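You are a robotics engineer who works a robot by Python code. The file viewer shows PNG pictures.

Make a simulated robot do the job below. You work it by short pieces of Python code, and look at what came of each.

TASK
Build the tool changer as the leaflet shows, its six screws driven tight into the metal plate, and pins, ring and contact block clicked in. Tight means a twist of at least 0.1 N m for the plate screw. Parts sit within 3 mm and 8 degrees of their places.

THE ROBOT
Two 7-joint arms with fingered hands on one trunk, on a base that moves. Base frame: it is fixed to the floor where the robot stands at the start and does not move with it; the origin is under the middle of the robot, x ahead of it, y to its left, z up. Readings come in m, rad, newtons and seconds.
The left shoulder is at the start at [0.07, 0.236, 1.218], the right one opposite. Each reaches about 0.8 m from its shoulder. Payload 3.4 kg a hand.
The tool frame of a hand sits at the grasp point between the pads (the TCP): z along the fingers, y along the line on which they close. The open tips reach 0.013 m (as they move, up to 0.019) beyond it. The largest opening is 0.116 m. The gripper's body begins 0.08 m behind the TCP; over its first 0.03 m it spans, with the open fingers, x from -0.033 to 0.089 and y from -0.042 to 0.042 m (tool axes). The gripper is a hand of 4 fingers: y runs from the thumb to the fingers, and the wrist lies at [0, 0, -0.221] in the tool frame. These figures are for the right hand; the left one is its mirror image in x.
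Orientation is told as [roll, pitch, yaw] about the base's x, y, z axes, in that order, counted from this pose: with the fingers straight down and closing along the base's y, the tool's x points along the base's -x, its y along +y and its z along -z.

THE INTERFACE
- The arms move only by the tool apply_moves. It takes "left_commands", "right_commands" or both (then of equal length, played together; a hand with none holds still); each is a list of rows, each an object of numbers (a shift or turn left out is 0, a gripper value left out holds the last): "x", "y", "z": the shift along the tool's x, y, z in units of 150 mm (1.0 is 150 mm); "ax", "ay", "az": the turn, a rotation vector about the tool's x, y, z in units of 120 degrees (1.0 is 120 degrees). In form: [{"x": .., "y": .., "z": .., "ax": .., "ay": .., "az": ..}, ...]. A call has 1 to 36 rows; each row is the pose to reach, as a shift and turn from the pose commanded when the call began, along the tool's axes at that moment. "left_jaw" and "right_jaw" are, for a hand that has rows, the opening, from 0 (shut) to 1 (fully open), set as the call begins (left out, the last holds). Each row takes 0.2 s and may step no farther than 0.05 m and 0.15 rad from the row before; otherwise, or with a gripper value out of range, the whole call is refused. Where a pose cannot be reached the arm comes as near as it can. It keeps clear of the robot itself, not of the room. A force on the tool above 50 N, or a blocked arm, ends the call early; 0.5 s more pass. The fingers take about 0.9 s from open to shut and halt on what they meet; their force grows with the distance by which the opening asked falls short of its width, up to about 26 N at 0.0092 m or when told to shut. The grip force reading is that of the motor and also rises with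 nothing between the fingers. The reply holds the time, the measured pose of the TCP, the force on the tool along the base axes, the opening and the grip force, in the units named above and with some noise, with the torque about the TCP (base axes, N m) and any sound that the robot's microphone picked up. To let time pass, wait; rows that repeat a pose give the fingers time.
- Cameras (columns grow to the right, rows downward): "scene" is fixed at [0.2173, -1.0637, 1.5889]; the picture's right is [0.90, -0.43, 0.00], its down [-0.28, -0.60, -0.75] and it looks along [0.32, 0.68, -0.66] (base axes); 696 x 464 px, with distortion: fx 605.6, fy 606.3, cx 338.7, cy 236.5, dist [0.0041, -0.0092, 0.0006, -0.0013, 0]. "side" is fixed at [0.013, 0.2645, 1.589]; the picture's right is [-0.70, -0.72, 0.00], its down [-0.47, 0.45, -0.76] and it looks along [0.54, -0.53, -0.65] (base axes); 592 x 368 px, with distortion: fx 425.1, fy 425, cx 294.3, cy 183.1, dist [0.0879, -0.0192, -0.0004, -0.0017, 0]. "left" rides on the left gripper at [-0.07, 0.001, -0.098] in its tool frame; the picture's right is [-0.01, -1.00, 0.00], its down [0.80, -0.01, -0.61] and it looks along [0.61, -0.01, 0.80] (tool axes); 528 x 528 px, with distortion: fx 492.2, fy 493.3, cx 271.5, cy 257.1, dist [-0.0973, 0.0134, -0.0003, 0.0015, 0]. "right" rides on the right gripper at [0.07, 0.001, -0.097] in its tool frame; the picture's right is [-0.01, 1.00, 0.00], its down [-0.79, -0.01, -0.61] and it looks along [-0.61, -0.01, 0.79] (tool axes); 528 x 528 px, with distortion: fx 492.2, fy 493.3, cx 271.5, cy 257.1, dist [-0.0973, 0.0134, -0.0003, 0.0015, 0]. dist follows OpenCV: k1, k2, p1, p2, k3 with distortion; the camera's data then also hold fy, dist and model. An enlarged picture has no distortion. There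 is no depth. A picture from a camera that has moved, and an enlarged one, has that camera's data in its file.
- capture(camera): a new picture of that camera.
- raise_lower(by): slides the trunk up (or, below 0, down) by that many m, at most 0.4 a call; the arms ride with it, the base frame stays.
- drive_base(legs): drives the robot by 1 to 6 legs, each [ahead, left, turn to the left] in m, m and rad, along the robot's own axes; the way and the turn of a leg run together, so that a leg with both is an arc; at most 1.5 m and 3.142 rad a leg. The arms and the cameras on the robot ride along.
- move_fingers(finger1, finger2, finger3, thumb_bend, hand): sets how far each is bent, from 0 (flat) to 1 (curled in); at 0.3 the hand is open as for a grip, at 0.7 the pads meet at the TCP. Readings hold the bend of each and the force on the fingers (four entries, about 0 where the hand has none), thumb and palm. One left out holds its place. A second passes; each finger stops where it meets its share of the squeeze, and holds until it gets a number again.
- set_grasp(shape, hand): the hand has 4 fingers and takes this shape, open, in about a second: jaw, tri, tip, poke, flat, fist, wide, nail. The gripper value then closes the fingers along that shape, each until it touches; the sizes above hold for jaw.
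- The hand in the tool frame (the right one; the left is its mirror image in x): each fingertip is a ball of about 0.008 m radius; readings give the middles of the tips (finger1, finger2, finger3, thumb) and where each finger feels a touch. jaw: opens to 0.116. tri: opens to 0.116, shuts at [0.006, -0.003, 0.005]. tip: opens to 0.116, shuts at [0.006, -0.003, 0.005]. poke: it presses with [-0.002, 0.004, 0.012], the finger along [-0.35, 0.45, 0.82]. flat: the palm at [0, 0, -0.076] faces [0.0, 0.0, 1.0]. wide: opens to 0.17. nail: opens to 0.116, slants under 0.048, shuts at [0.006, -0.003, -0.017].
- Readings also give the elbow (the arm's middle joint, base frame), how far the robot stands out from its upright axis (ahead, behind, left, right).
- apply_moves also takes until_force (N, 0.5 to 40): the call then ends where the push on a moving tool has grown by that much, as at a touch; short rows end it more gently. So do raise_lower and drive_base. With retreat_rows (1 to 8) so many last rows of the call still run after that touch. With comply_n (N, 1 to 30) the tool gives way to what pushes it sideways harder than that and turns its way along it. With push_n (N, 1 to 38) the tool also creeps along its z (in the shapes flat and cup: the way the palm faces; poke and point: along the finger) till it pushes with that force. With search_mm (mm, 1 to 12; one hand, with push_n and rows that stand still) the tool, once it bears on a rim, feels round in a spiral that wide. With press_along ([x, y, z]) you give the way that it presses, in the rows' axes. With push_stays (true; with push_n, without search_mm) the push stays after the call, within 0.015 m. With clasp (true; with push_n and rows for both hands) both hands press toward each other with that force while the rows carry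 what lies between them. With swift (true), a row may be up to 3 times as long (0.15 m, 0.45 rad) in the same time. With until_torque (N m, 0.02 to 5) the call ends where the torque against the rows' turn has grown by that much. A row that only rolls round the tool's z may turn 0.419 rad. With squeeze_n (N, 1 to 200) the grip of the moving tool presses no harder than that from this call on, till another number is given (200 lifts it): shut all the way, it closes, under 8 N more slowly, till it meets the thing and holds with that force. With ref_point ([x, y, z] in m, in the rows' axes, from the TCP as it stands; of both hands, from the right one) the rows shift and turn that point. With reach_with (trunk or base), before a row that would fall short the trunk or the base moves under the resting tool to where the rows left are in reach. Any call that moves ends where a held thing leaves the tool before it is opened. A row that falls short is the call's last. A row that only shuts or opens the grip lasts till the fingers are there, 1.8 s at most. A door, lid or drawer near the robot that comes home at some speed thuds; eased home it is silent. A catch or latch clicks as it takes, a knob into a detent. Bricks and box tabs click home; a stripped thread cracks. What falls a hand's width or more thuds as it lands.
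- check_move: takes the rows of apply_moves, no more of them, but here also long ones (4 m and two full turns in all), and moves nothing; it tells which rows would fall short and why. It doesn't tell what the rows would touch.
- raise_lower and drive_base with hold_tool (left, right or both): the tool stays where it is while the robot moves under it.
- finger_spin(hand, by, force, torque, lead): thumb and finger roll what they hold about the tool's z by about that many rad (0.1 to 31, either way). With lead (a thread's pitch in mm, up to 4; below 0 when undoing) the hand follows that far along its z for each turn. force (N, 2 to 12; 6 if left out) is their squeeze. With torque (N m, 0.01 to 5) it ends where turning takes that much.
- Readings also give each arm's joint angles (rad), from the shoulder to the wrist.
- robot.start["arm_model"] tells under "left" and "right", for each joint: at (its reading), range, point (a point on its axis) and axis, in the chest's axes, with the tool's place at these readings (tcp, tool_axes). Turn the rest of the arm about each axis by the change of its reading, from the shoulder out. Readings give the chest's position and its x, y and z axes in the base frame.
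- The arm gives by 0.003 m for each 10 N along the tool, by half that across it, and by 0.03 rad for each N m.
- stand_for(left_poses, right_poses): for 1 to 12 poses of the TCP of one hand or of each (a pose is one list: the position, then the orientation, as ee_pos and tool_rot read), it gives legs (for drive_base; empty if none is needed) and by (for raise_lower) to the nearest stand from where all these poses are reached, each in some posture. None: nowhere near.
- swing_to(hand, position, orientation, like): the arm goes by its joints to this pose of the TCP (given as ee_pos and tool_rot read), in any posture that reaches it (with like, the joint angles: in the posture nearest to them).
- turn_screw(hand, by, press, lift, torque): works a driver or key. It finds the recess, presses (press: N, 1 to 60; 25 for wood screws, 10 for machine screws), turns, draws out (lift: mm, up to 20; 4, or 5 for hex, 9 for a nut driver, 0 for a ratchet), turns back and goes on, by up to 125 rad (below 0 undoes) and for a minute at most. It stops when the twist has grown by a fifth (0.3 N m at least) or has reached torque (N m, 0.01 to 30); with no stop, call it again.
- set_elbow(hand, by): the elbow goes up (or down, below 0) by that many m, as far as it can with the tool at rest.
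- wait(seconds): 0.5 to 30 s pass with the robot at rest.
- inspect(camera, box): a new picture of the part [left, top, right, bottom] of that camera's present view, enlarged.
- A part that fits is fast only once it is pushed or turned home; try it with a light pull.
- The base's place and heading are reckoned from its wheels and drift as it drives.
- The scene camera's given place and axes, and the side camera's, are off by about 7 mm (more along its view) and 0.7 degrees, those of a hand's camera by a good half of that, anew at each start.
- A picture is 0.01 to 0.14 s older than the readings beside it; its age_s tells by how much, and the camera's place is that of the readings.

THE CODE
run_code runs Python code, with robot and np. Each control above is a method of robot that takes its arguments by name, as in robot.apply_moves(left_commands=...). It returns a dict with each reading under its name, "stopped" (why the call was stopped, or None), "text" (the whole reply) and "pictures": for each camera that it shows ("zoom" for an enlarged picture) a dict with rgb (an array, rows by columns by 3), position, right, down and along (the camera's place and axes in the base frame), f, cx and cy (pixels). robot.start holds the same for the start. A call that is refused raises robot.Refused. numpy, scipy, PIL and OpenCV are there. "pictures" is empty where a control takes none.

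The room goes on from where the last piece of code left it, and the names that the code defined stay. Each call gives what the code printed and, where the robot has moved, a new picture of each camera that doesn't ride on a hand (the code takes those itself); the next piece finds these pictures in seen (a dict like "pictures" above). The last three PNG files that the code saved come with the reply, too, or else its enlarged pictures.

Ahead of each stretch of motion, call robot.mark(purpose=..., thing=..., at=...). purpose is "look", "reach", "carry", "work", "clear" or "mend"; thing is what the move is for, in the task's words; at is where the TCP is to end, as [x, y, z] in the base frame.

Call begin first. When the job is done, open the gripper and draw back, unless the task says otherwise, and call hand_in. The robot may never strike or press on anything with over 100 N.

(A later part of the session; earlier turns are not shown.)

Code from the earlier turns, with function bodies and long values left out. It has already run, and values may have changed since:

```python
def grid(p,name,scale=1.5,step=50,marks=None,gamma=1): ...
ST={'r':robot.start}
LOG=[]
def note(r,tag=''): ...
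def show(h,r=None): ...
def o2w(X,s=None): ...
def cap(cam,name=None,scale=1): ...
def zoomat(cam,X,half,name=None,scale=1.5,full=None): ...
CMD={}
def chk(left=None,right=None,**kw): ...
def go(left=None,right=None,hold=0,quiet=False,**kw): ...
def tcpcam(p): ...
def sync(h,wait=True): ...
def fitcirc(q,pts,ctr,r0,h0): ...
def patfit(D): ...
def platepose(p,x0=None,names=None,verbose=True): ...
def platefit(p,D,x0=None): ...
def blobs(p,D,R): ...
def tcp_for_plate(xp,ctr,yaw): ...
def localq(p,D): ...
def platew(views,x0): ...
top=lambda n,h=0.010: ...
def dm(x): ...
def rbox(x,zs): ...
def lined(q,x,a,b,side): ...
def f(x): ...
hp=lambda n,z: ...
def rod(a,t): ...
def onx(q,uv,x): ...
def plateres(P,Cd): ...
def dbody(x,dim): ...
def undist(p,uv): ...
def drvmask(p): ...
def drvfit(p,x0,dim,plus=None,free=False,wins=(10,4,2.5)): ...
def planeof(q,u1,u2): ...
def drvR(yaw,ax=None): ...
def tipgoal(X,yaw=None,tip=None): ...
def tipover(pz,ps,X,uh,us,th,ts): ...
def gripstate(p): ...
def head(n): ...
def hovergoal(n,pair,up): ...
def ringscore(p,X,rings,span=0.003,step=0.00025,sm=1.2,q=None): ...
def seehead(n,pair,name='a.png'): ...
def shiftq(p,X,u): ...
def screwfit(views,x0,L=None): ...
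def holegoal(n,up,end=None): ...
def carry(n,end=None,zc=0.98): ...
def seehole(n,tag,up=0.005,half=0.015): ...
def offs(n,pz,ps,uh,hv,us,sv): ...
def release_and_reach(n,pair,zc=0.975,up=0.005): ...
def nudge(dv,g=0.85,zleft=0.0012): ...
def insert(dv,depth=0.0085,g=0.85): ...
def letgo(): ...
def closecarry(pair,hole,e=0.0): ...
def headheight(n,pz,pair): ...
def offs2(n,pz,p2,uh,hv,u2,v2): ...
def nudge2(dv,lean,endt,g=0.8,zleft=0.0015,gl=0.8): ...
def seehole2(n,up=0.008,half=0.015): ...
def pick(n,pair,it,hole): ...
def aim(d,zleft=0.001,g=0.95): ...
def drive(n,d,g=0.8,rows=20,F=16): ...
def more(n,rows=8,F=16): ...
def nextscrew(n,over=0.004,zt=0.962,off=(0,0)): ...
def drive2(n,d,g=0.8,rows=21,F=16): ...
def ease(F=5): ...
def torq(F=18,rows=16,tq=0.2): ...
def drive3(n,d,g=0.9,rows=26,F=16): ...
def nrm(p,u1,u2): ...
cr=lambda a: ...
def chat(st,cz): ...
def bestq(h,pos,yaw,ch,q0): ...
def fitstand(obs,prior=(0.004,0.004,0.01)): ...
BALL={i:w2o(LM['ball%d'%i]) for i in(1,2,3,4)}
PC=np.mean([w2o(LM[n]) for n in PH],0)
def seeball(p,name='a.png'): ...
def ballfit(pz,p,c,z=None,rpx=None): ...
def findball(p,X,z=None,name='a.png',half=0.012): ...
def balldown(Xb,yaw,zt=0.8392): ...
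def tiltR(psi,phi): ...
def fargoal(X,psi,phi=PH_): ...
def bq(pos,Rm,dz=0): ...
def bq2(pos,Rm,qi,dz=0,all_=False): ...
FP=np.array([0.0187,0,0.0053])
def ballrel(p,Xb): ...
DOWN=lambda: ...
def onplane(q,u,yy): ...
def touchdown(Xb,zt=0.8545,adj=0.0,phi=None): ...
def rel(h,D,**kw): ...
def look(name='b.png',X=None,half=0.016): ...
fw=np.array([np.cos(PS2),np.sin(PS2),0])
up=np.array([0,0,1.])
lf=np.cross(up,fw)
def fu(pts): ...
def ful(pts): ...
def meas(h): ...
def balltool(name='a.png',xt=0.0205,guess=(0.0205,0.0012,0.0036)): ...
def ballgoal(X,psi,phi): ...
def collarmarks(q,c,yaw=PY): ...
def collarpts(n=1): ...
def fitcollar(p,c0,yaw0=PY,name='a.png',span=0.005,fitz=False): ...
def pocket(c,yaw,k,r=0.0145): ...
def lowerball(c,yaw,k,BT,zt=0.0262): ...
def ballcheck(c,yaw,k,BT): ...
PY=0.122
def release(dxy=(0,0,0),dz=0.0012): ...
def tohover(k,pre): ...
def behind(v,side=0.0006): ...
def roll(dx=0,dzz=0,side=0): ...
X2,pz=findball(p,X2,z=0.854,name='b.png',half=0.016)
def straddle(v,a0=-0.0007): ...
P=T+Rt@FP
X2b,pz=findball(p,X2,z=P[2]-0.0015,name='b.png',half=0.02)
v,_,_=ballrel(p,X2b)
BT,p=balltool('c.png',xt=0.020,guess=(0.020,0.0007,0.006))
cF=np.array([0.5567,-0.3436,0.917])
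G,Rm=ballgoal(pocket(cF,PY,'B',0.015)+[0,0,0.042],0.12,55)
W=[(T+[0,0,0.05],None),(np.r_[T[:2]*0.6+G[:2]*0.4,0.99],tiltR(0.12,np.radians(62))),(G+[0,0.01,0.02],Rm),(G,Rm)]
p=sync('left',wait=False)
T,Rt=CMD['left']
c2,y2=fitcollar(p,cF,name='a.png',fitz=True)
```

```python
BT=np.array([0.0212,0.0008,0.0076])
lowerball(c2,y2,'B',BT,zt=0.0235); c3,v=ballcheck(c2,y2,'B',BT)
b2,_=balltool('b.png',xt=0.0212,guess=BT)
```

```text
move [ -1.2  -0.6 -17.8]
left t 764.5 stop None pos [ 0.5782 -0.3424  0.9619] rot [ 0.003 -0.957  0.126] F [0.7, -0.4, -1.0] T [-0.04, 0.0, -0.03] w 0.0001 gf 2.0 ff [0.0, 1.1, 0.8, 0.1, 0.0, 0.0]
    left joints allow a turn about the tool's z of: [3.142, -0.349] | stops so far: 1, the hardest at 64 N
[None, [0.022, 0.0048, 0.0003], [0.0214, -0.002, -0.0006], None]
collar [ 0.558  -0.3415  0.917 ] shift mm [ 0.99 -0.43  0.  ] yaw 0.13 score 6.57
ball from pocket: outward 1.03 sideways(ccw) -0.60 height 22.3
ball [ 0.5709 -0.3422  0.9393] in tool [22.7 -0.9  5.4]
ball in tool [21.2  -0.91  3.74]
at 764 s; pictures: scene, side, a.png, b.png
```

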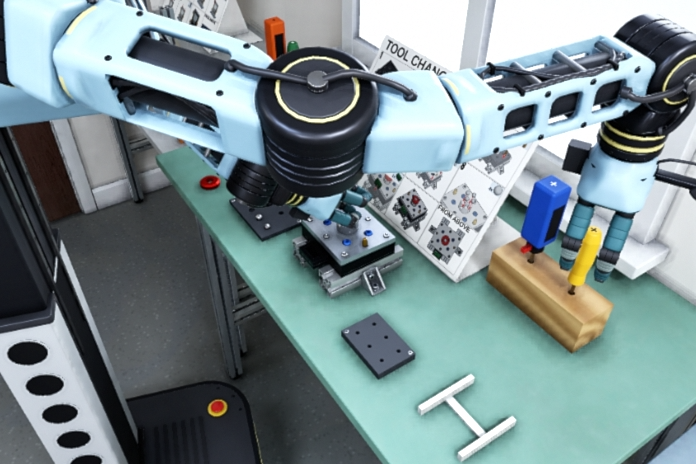

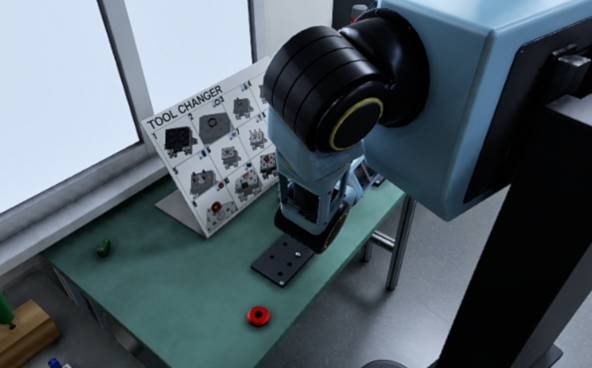

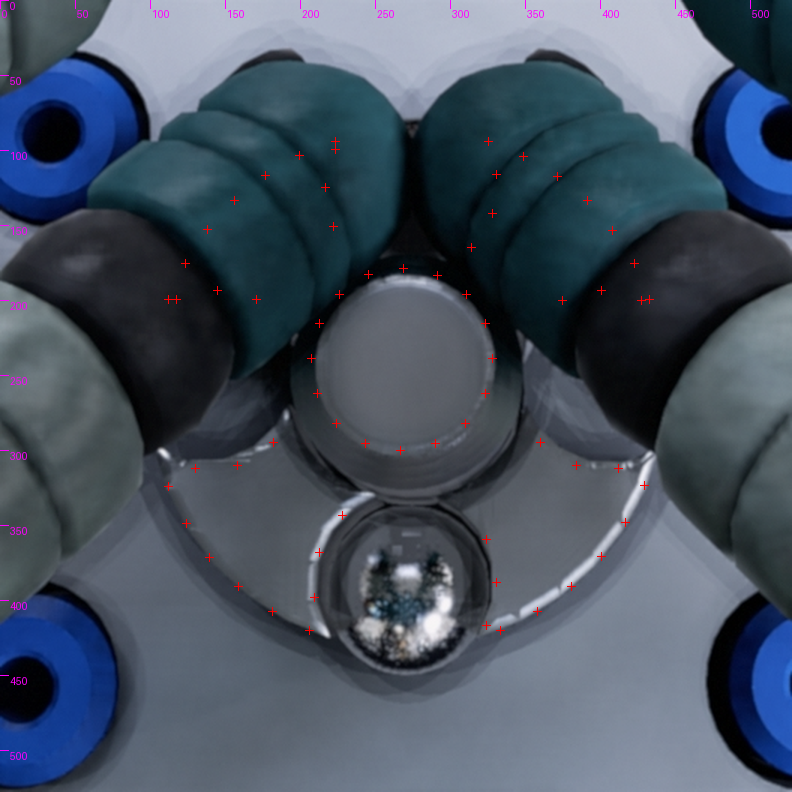

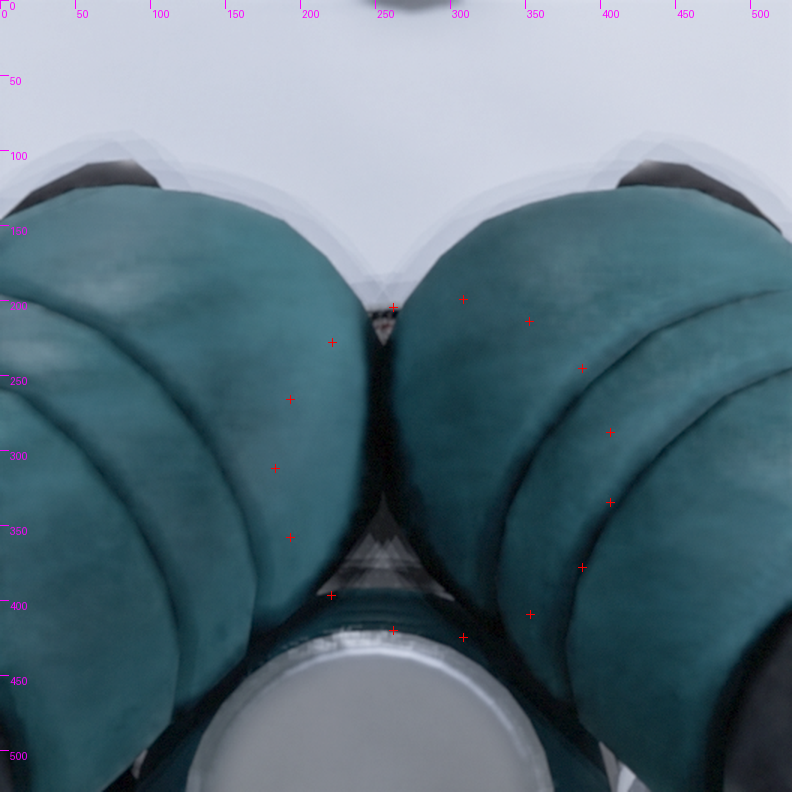

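```python
pz=zoomat('scene',o2w(PC+[0,0,0.015]),0.04); grid(pz,'a.png',gamma=0.9)
pz=zoomat('right',o2w(PC+[0,0,0.015]),0.045); grid(pz,'b.png',gamma=0.8)
print(LOG[-1][1]['text'][-400:])
```

```text
_elbow: [0.3649, -0.6648, 1.3464]
left joints allow a turn about the tool's z of: [3.142, -0.349]
trunk travel left (down, up): [-0.899, 0.041]
robot x, y, heading: [0.1428, -0.2258, -0.169]
stands out: [0.672, 0.263, 0.291, 0.485]
chest position: [0.1473, -0.2292, 1.3926]
chest axes: [[0.9869, -0.1614, -0.0028], [0.1614, 0.9869, 0.0015], [0.0025, -0.002, 1.0]]
stops so far: 1, the hardest at 64 N
at 764 s; pictures: a.png, b.png
```

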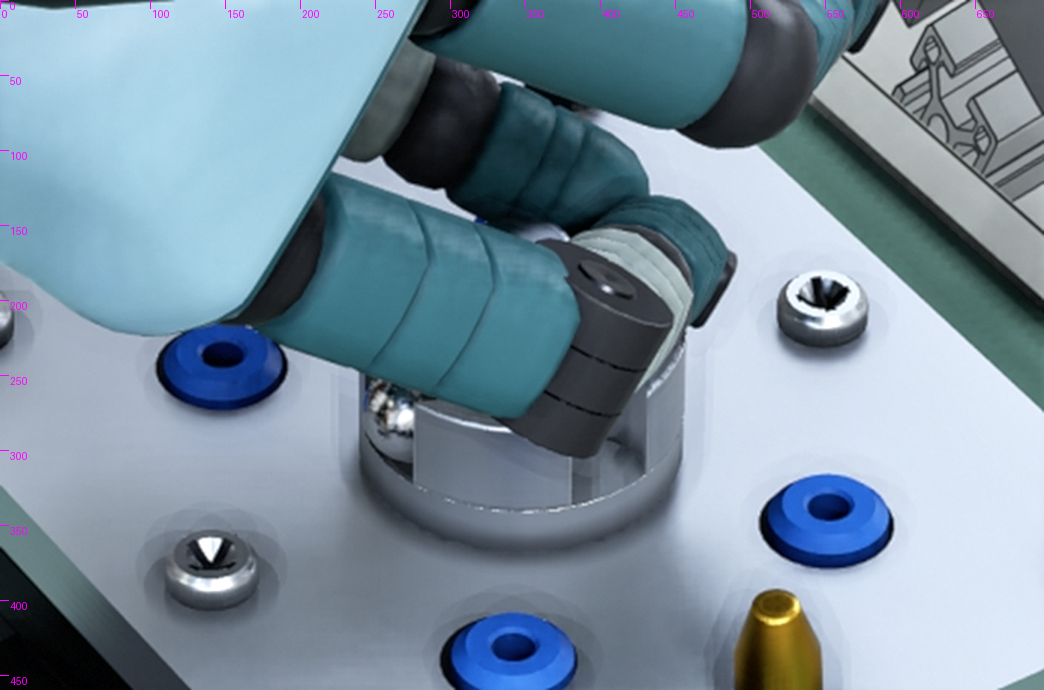

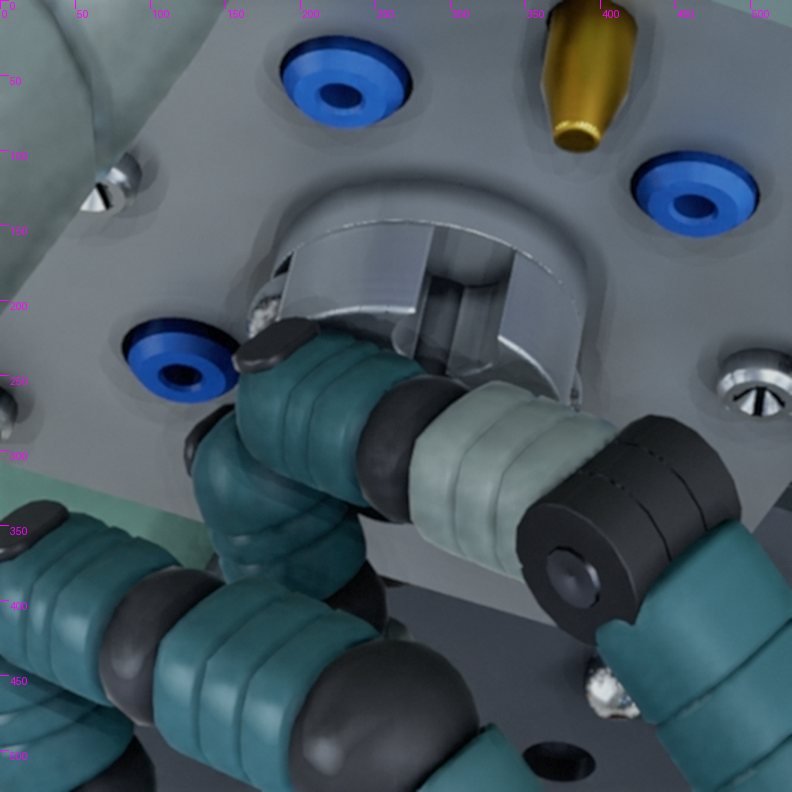

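```python
PHR=np.radians(70)
p=cap('left'); CMD['left']=tcpcam(p); T,Rt=CMD['left']
robot.mark(purpose='clear',thing='ball',at=[float(v) for v in T+[0,0,0.03]])
r=go(left=[(T+[0,0,0.025],None)],n=3,left_jaw=0.02/0.116,quiet=True)
p=cap('left'); pz=zoomat('left',o2w(PC+[0,0,0.02]),0.03,full=p); grid(pz,'b.png',gamma=0.9)
BALL[3]=np.array([0.4492,-0.1735,0.8505]); BALL[4]=np.array([0.4536,-0.2053,0.8505])
G,W=tohover(3,[(np.array([0.495,-0.27,0.99]),tiltR(0.13,np.radians(62)))])
chk(left=W,v=0.04,w=0.1)
robot.mark(purpose='reach',thing='ball',at=[float(v) for v in G])
r=go(left=W,v=0.04,w=0.1)
p=sync('left',wait=False); X3,pz=findball(p,np.array(BALL[3]),z=0.8505,name='a.png'); v,_,_=ballrel(p,X3)
```

```text
9 rows: every row is in reach
left fingertips at the last pose, as now bent (base frame): [[0.445, -0.156, 0.911], [0.431, -0.158, 0.876], [0.437, -0.194, 0.876], [0.45, -0.192, 0.911]]
left t 768.1 stop None pos [ 0.4362 -0.1733  0.8948] rot [ 0.004 -1.227  0.134] F [-0.1, -0.1, 0.6] T [-0.01, -0.01, -0.02] w 0.0192 gf 0.0 ff [0.1, 0.0, 0.0, 0.1, 0.0, 0.1]
    left joints allow a turn about the tool's z of: [3.84, -2.443] | stops so far: 1, the hardest at 64 N
    err mm [-0.5  2.   0.9] mrad [ 2.1 -5.  -2.2] q [-0.04, 0.346, -1.491, 1.48, 1.965, 1.623, 0.49] elb [0.2522, 0.0595, 1.1237] chest z 1.3928
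left TCPcam [ 0.4361 -0.1742  0.8933] [ 0.0056 -1.2229  0.1319] reading [ 0.4362 -0.1733  0.8948] F [-0.1, -0.1, 0.6]
ball [ 0.4506 -0.1718  0.8505] in tool [35.2  0.3 28.4]
ball from the pair: ahead 16.04 left 0.36 up -23.39
at 768 s; pictures: scene, side, b.png, a.png
```

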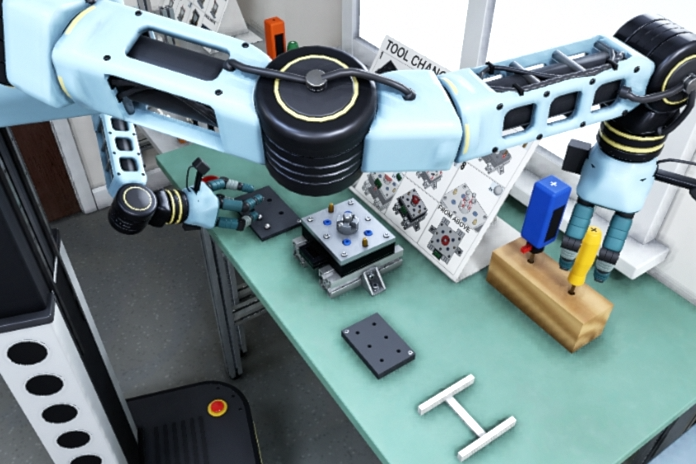

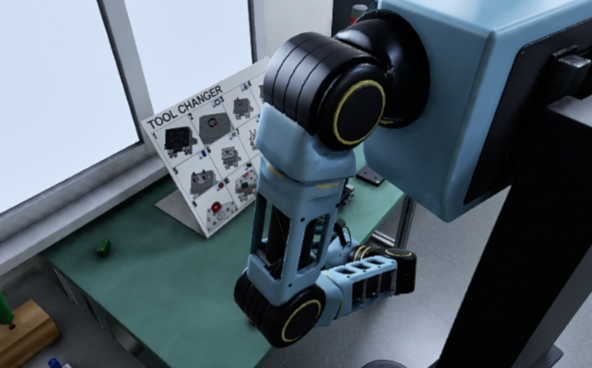

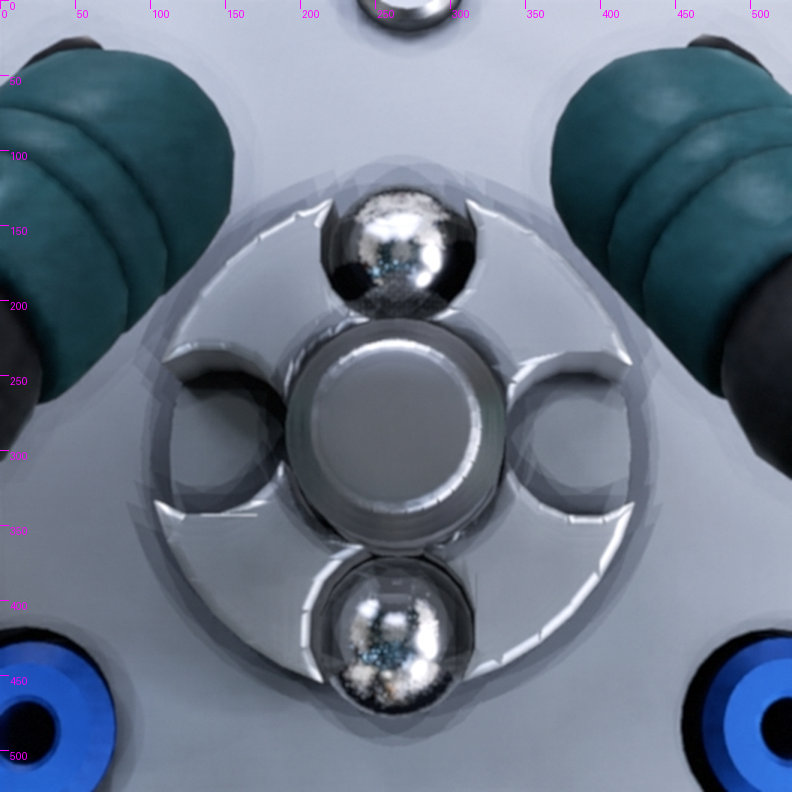

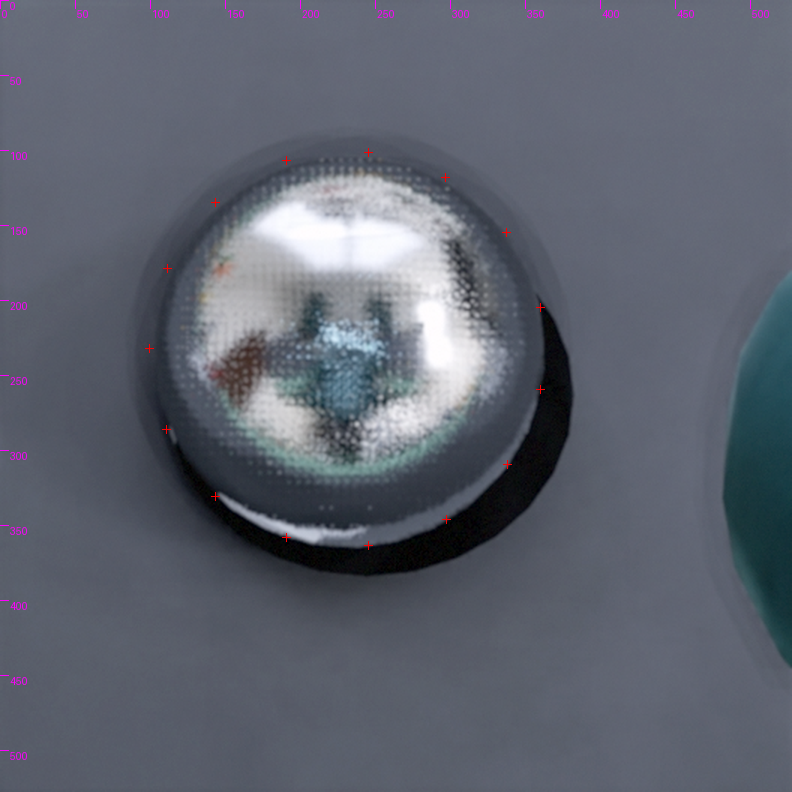

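```python
r=behind(v-0.0006*lf,side=-0.0008)
p1,pz1=look('a.png')
```

```text
left t 770.1 stop stopped in row 6 (left hand): the force on the tool changed by as much as was asked; the commanded pose now lies on the row's line, as far along as the tool got pos [ 0.4396 -0.1758  0.8757] rot [ 0.002 -1.221  0.136] F [-0.5, 0.0, 1.1] T [-0.03, -0.01, -0.01] w 0.0 gf 2.6 ff [0.1, 0.1, 0.1, 0.0, 0.0, 0.1]
    left joints allow a turn about the tool's z of: [3.84, -2.443] | stops so far: 1, the hardest at 64 N | stopped in row 6 (left hand): the force on the tool changed by as much as was asked; the commanded pose now lies on the row's line, as far along as the tool got
   tips [[0.0193, 0.0085, 0.0049], [0.018, -0.0054, 0.0047]] touch None
pair at [ 0.4388 -0.1742  0.8561]
at 771 s; pictures: scene, side, a.png
```

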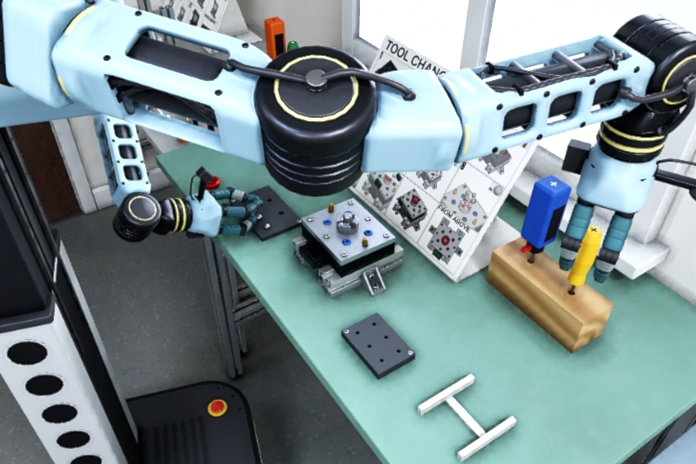

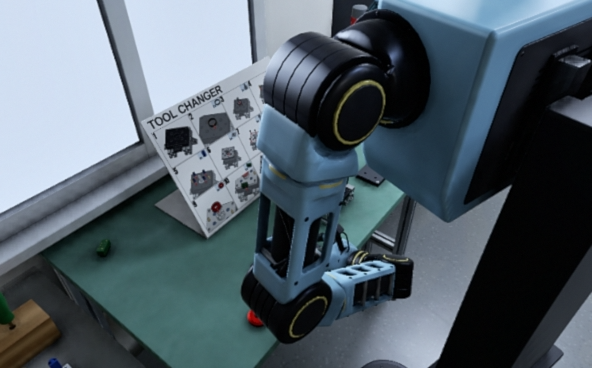

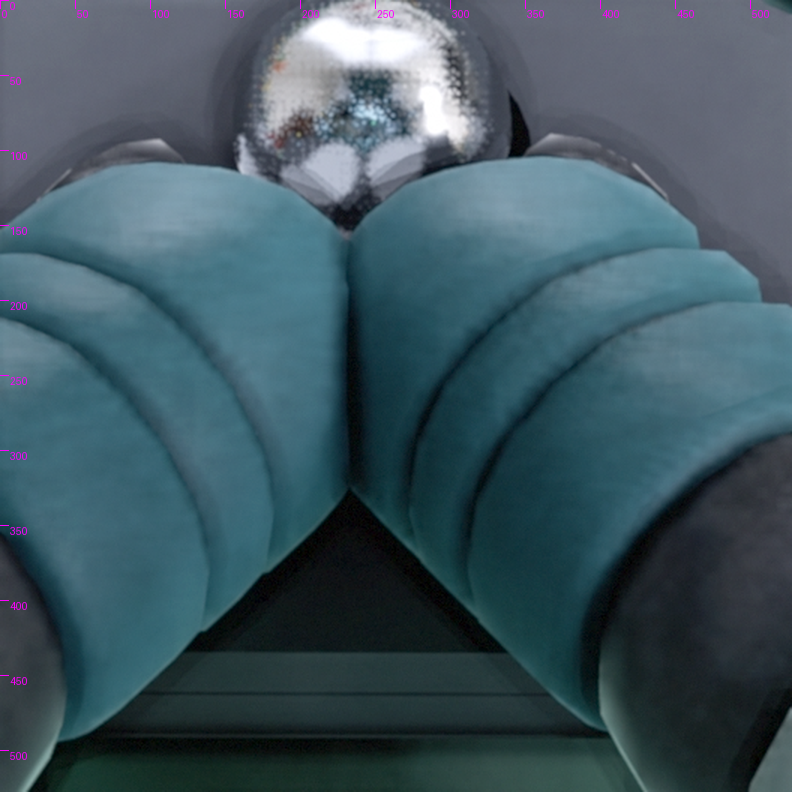

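```python
def bear(side):
    T=np.array(ST['r']['left_ee_pos']); robot.mark(purpose='work',thing='ball',at=[float(a) for a in T+0.005*fw+side*1e-3*lf])
    return rel('left',ful([(1.5,0.2,side*0.7),(3,0.2,side),(4.5,0.2,side),(6,0.2,side),(7.5,0.2,side),(9,0.2,side)]),until_force=2.5)
r=bear(-1.7)
p1,pz1=look('a.png',half=0.02)
```

```text
left t 773.8 stop stopped in row 6 (left hand): the force on the tool changed by as much as was asked; the commanded pose now lies on the row's line, as far along as the tool got pos [ 0.4447 -0.1751  0.8759] rot [ 0.004 -1.224  0.136] F [-1.3, 0.6, 0.6] T [-0.02, 0.03, -0.03] w 0.0 gf 2.9 ff [0.0, 0.0, 0.0, 0.0, 0.0, 0.0]
    left joints allow a turn about the tool's z of: [3.84, -2.443] | stops so far: 1, the hardest at 64 N | stopped in row 6 (left hand): the force on the tool changed by as much as was asked; the commanded pose now lies on the row's line, as far along as the tool got
   tips [[0.0189, 0.008, 0.0039], [0.018, -0.0054, 0.0047]] touch None
pair at [ 0.4434 -0.1755  0.8568]
at 774 s; pictures: scene, side, a.png
```

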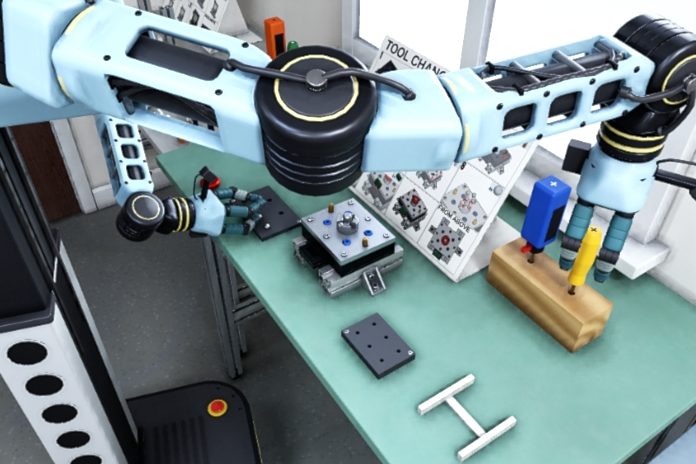

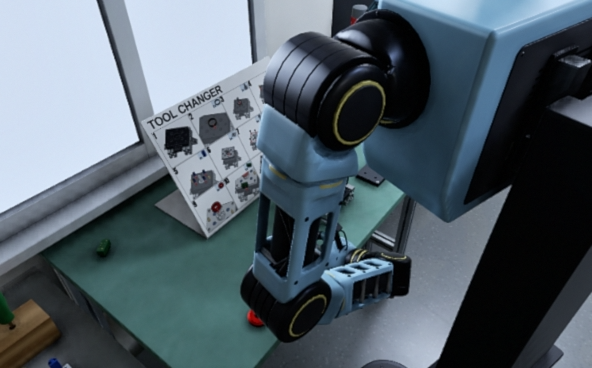

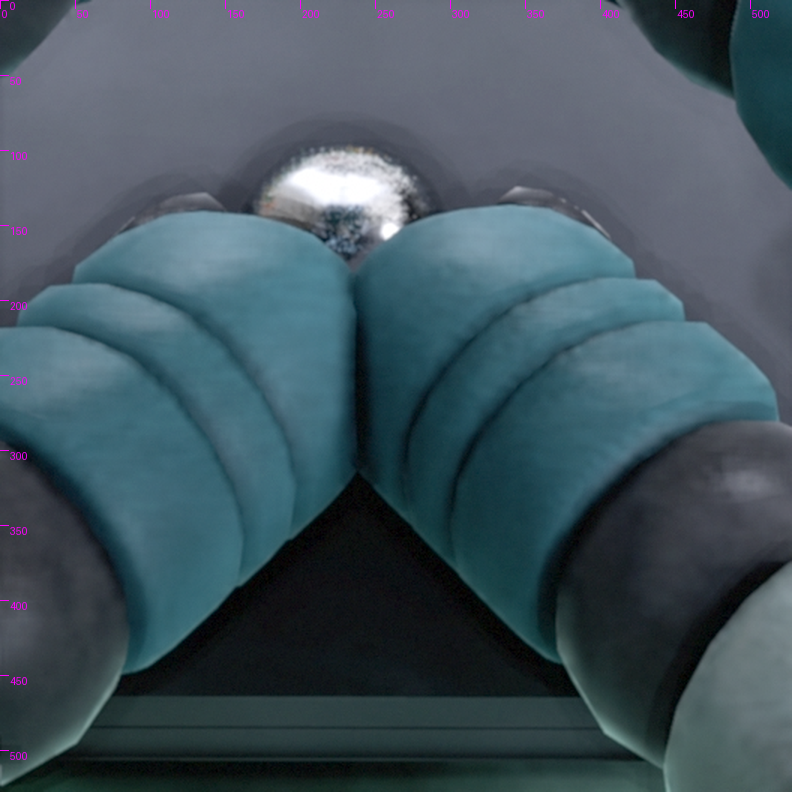

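```python
ARC=[(1.7,0.2),(3.2,2.2),(4.7,4.3),(6.2,5.7),(7.7,6.4),(9.2,6.9),(10.7,7.3),(12.4,7.5),(14.2,7.7),(16.0,7.8),(17.6,7.8),(18.6,7.9),(18.8,8.6),(18.8,9.6),(18.8,11.0)]
r=roll(dx=0.4,dzz=-0.2,side=0.5)
p1,pz1=look('a.png',half=0.02)
pz=zoomat('scene',o2w(X3+0.01*fw),0.03); grid(pz,'c.png',gamma=0.8)
```

```text
left t 777.1 stop None pos [ 0.4633 -0.1721  0.8869] rot [ 0.005 -1.221  0.133] F [0.6, -0.1, 0.2] T [0.04, -0.02, -0.02] w 0.0 gf 2.9 ff [0.0, 0.0, 0.0, 0.0, 0.1, 0.0]
    left joints allow a turn about the tool's z of: [3.84, -2.443] | stops so far: 1, the hardest at 64 N
   tips [[0.0189, 0.008, 0.0039], [0.018, -0.0054, 0.0047]] touch None
pair at [ 0.4616 -0.1713  0.8653]
at 777 s; pictures: scene, side, a.png, c.png
```

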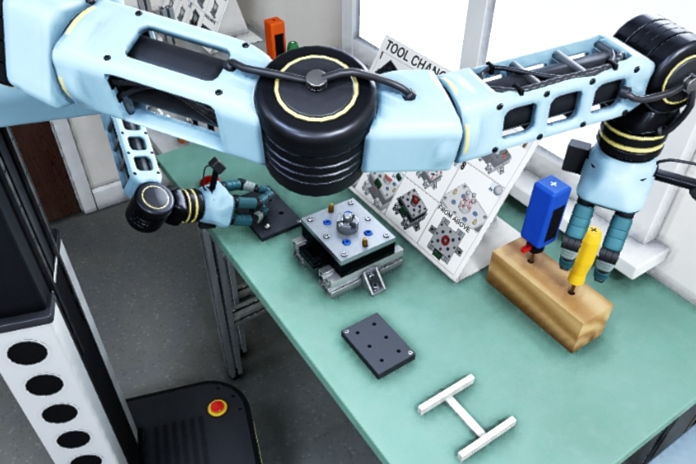

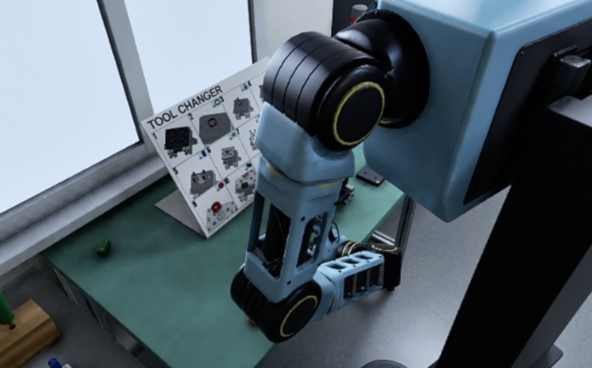

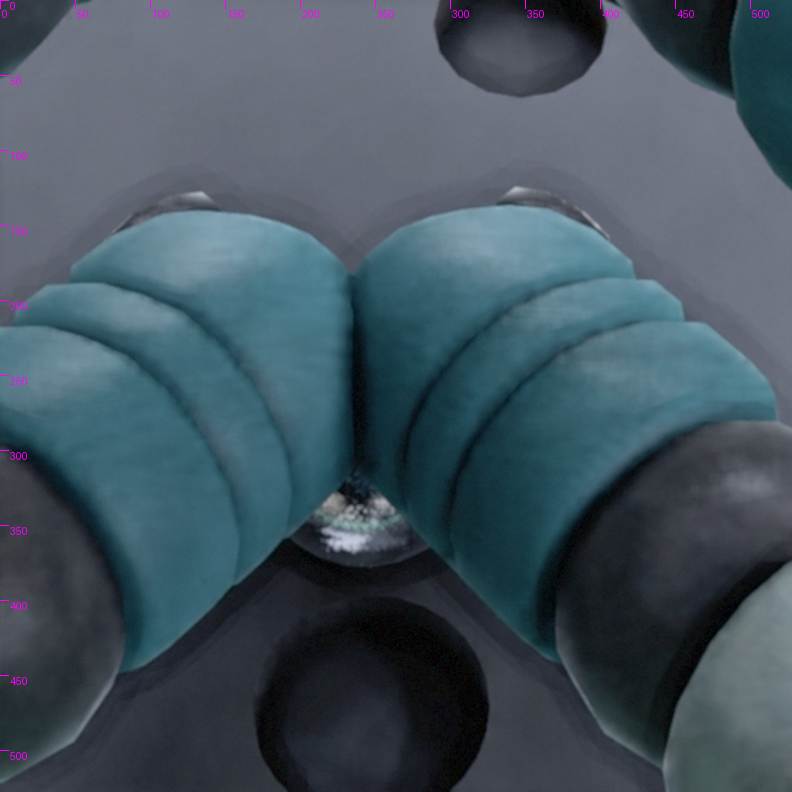

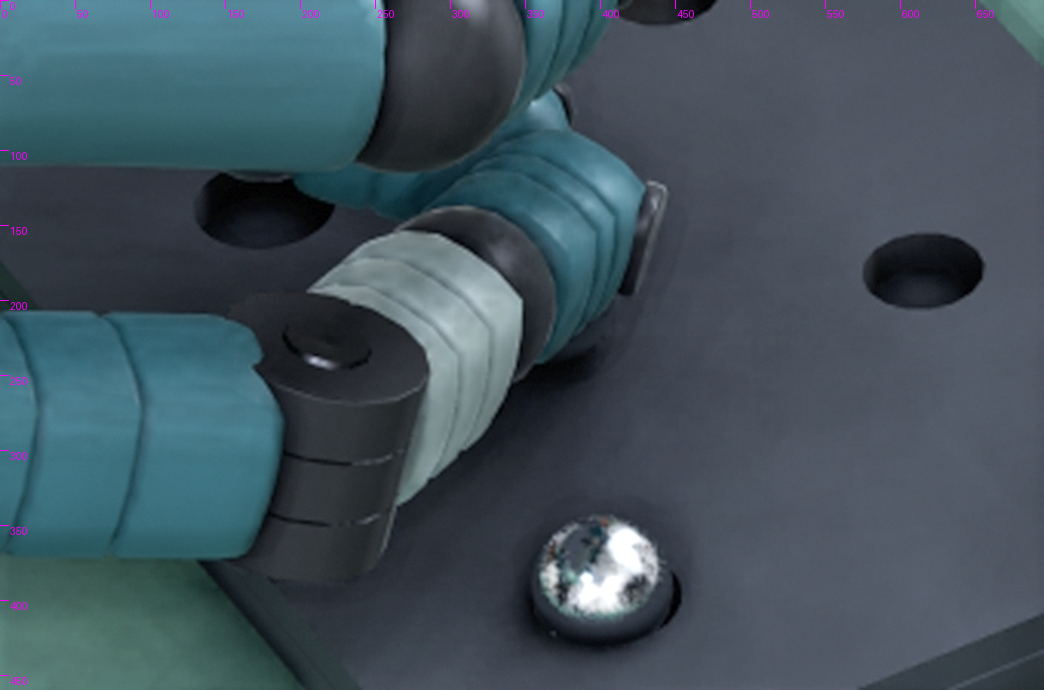

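```python
def around(a,s):
    T=np.array(ST['r']['left_ee_pos']); robot.mark(purpose='reach',thing='ball',at=[float(x) for x in T+(a*fw+s*lf-11.5*up)*1e-3])
    return rel('left',ful([(a*0.4,0.3,s*0.5),(a*0.85,0,s),(a,-2,s),(a,-6,s),(a,-9,s),(a,-11,s),(a,-12.5,s),(a,-14,s)]),left_jaw=0.015/0.116,until_force=2)
r=around(3.9,1.8)
p1,pz1=look('a.png',half=0.02)
pz=zoomat('scene',o2w(X3+0.01*fw),0.03); grid(pz,'c.png',gamma=0.8)
```

```text
left t 779.1 stop stopped in row 8 (left hand): the force on the tool changed by as much as was asked; the commanded pose now lies on the row's line, as far along as the tool got pos [ 0.4683 -0.1714  0.8774] rot [ 0.002 -1.222  0.136] F [0.2, 0.5, 0.9] T [-0.04, 0.0, -0.05] w 0.0148 gf 0.1 ff [0.0, 0.1, 0.9, 0.0, 0.0, 0.1]
    left joints allow a turn about the tool's z of: [3.84, -2.443] | stops so far: 1, the hardest at 64 N | stopped in row 8 (left hand): the force on the tool changed by as much as was asked; the commanded pose now lies on the row's line, as far along as the tool got
   tips [[0.0185, 0.0154, 0.0043], [0.0184, -0.0147, 0.0044]] touch [None, None, [0.0263, -0.0291, -0.0078], None]
pair at [ 0.4649 -0.171   0.8568]
at 779 s; pictures: scene, side, a.png, c.png
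```

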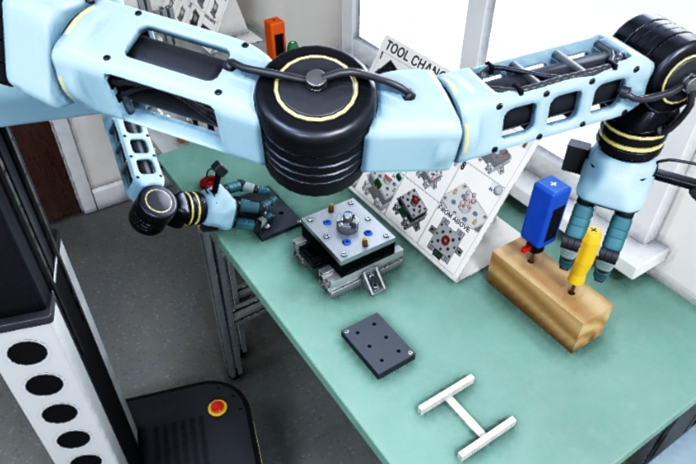

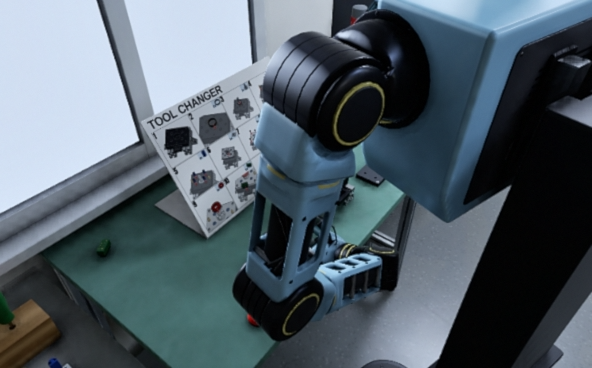

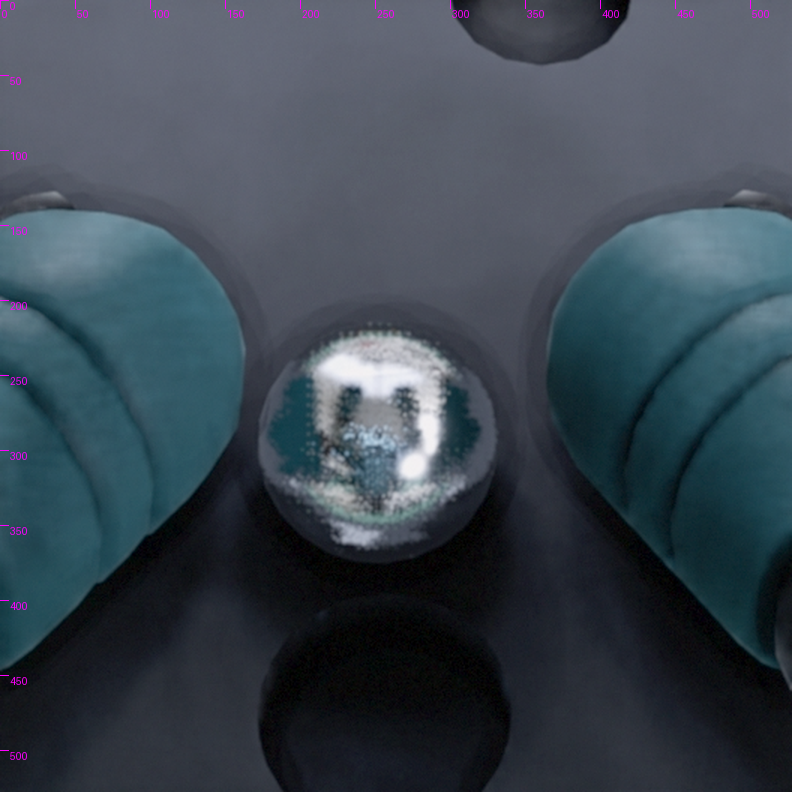

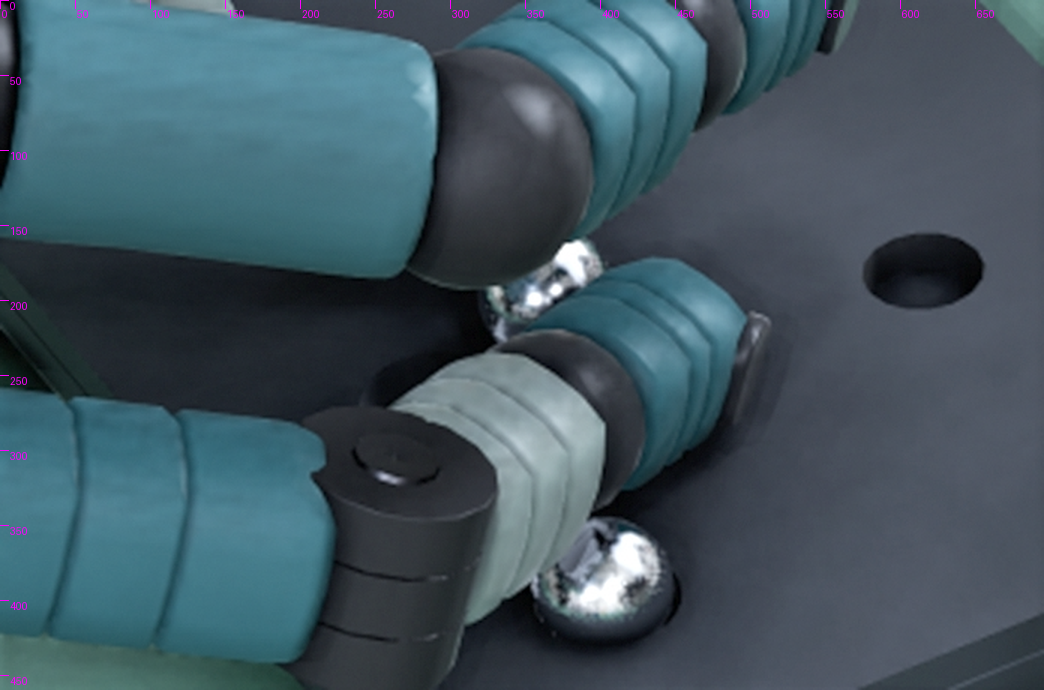

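```python
r=rel('left',ful([(-0.4,-1.8,0.9),(-0.4,-3.3,1.0),(-0.4,-3.3,1.0)]),left_jaw=0,squeeze_n=1.8)
p1,pz1=look('a.png',half=0.014)
```

```text
left t 780.6 stop None pos [ 0.4677 -0.1694  0.8754] rot [ 0.004 -1.225  0.134] F [-0.5, -0.6, 5.9] T [0.02, -0.04, 0.01] w 0.0003 gf 1.7 ff [0.0, 4.7, 4.9, 0.0, 0.1, 0.0]
    left joints allow a turn about the tool's z of: [3.84, -2.443] | stops so far: 1, the hardest at 64 N
   tips [[0.0189, 0.015, 0.0047], [0.0191, -0.0115, 0.005]] touch [None, [0.0221, 0.012, 0.01], [0.021, -0.0089, 0.009], None]
pair at [ 0.4643 -0.1701  0.8546]
at 781 s; pictures: scene, side, a.png
```

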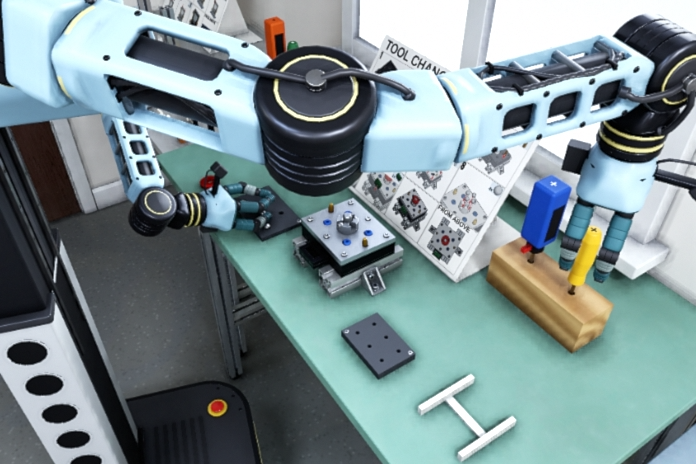

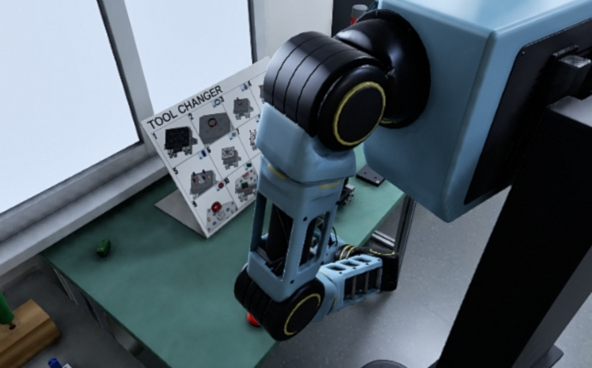

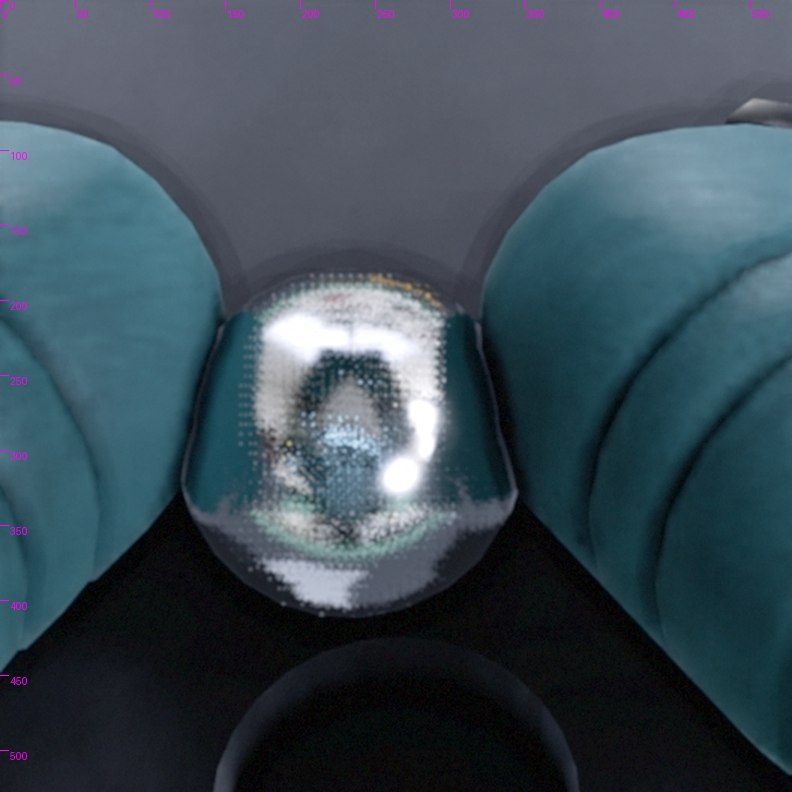

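```python
robot.mark(purpose='carry',thing='ball',at=[0.4677,-0.1694,0.879])
r=rel('left',ful([(0,1.5,0),(0,3.0,0),(0,4.5,0)]))
p1,pz1=look('a.png',half=0.014)
note(robot.wait(seconds=1.0)); show('left'); print(ST['r']['left_fingertips'],ST['r'].get('left_touch'))
p1,pz1=look('b.png',half=0.014)
```

```text
left t 781.7 stop None pos [ 0.4663 -0.1699  0.8781] rot [ 0.003 -1.22   0.135] F [0.0, 0.0, -0.3] T [-0.01, 0.03, -0.02] w 0.0 gf 1.9 ff [0.1, 2.5, 2.5, 0.0, 0.1, 0.1]
    left joints allow a turn about the tool's z of: [3.84, -2.443] | stops so far: 1, the hardest at 64 N
   tips [[0.0191, 0.013, 0.005], [0.0191, -0.0115, 0.005]] touch [None, [0.0195, 0.0066, 0.004], [0.0203, -0.0047, 0.0036], None]
pair at [ 0.4652 -0.1699  0.8577]
left t 782.7 stop None pos [ 0.4665 -0.1698  0.8781] rot [ 0.003 -1.22   0.135] F [-0.4, -0.6, -0.4] T [-0.02, -0.01, -0.07] w 0.0 gf 1.6 ff [0.0, 2.6, 2.4, 0.0, 0.0, 0.0]
    stops so far: 1, the hardest at 64 N
[[-0.0187, 0.0071, 0.0049], [0.0191, 0.013, 0.005], [0.0191, -0.0115, 0.005], [-0.0191, -0.0069, 0.0049]] [None, [0.0201, 0.0072, 0.0037], [0.0206, -0.0048, 0.0045], None]
pair at [ 0.4654 -0.1698  0.8577]
at 783 s; pictures: scene, side, a.png, b.png
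```

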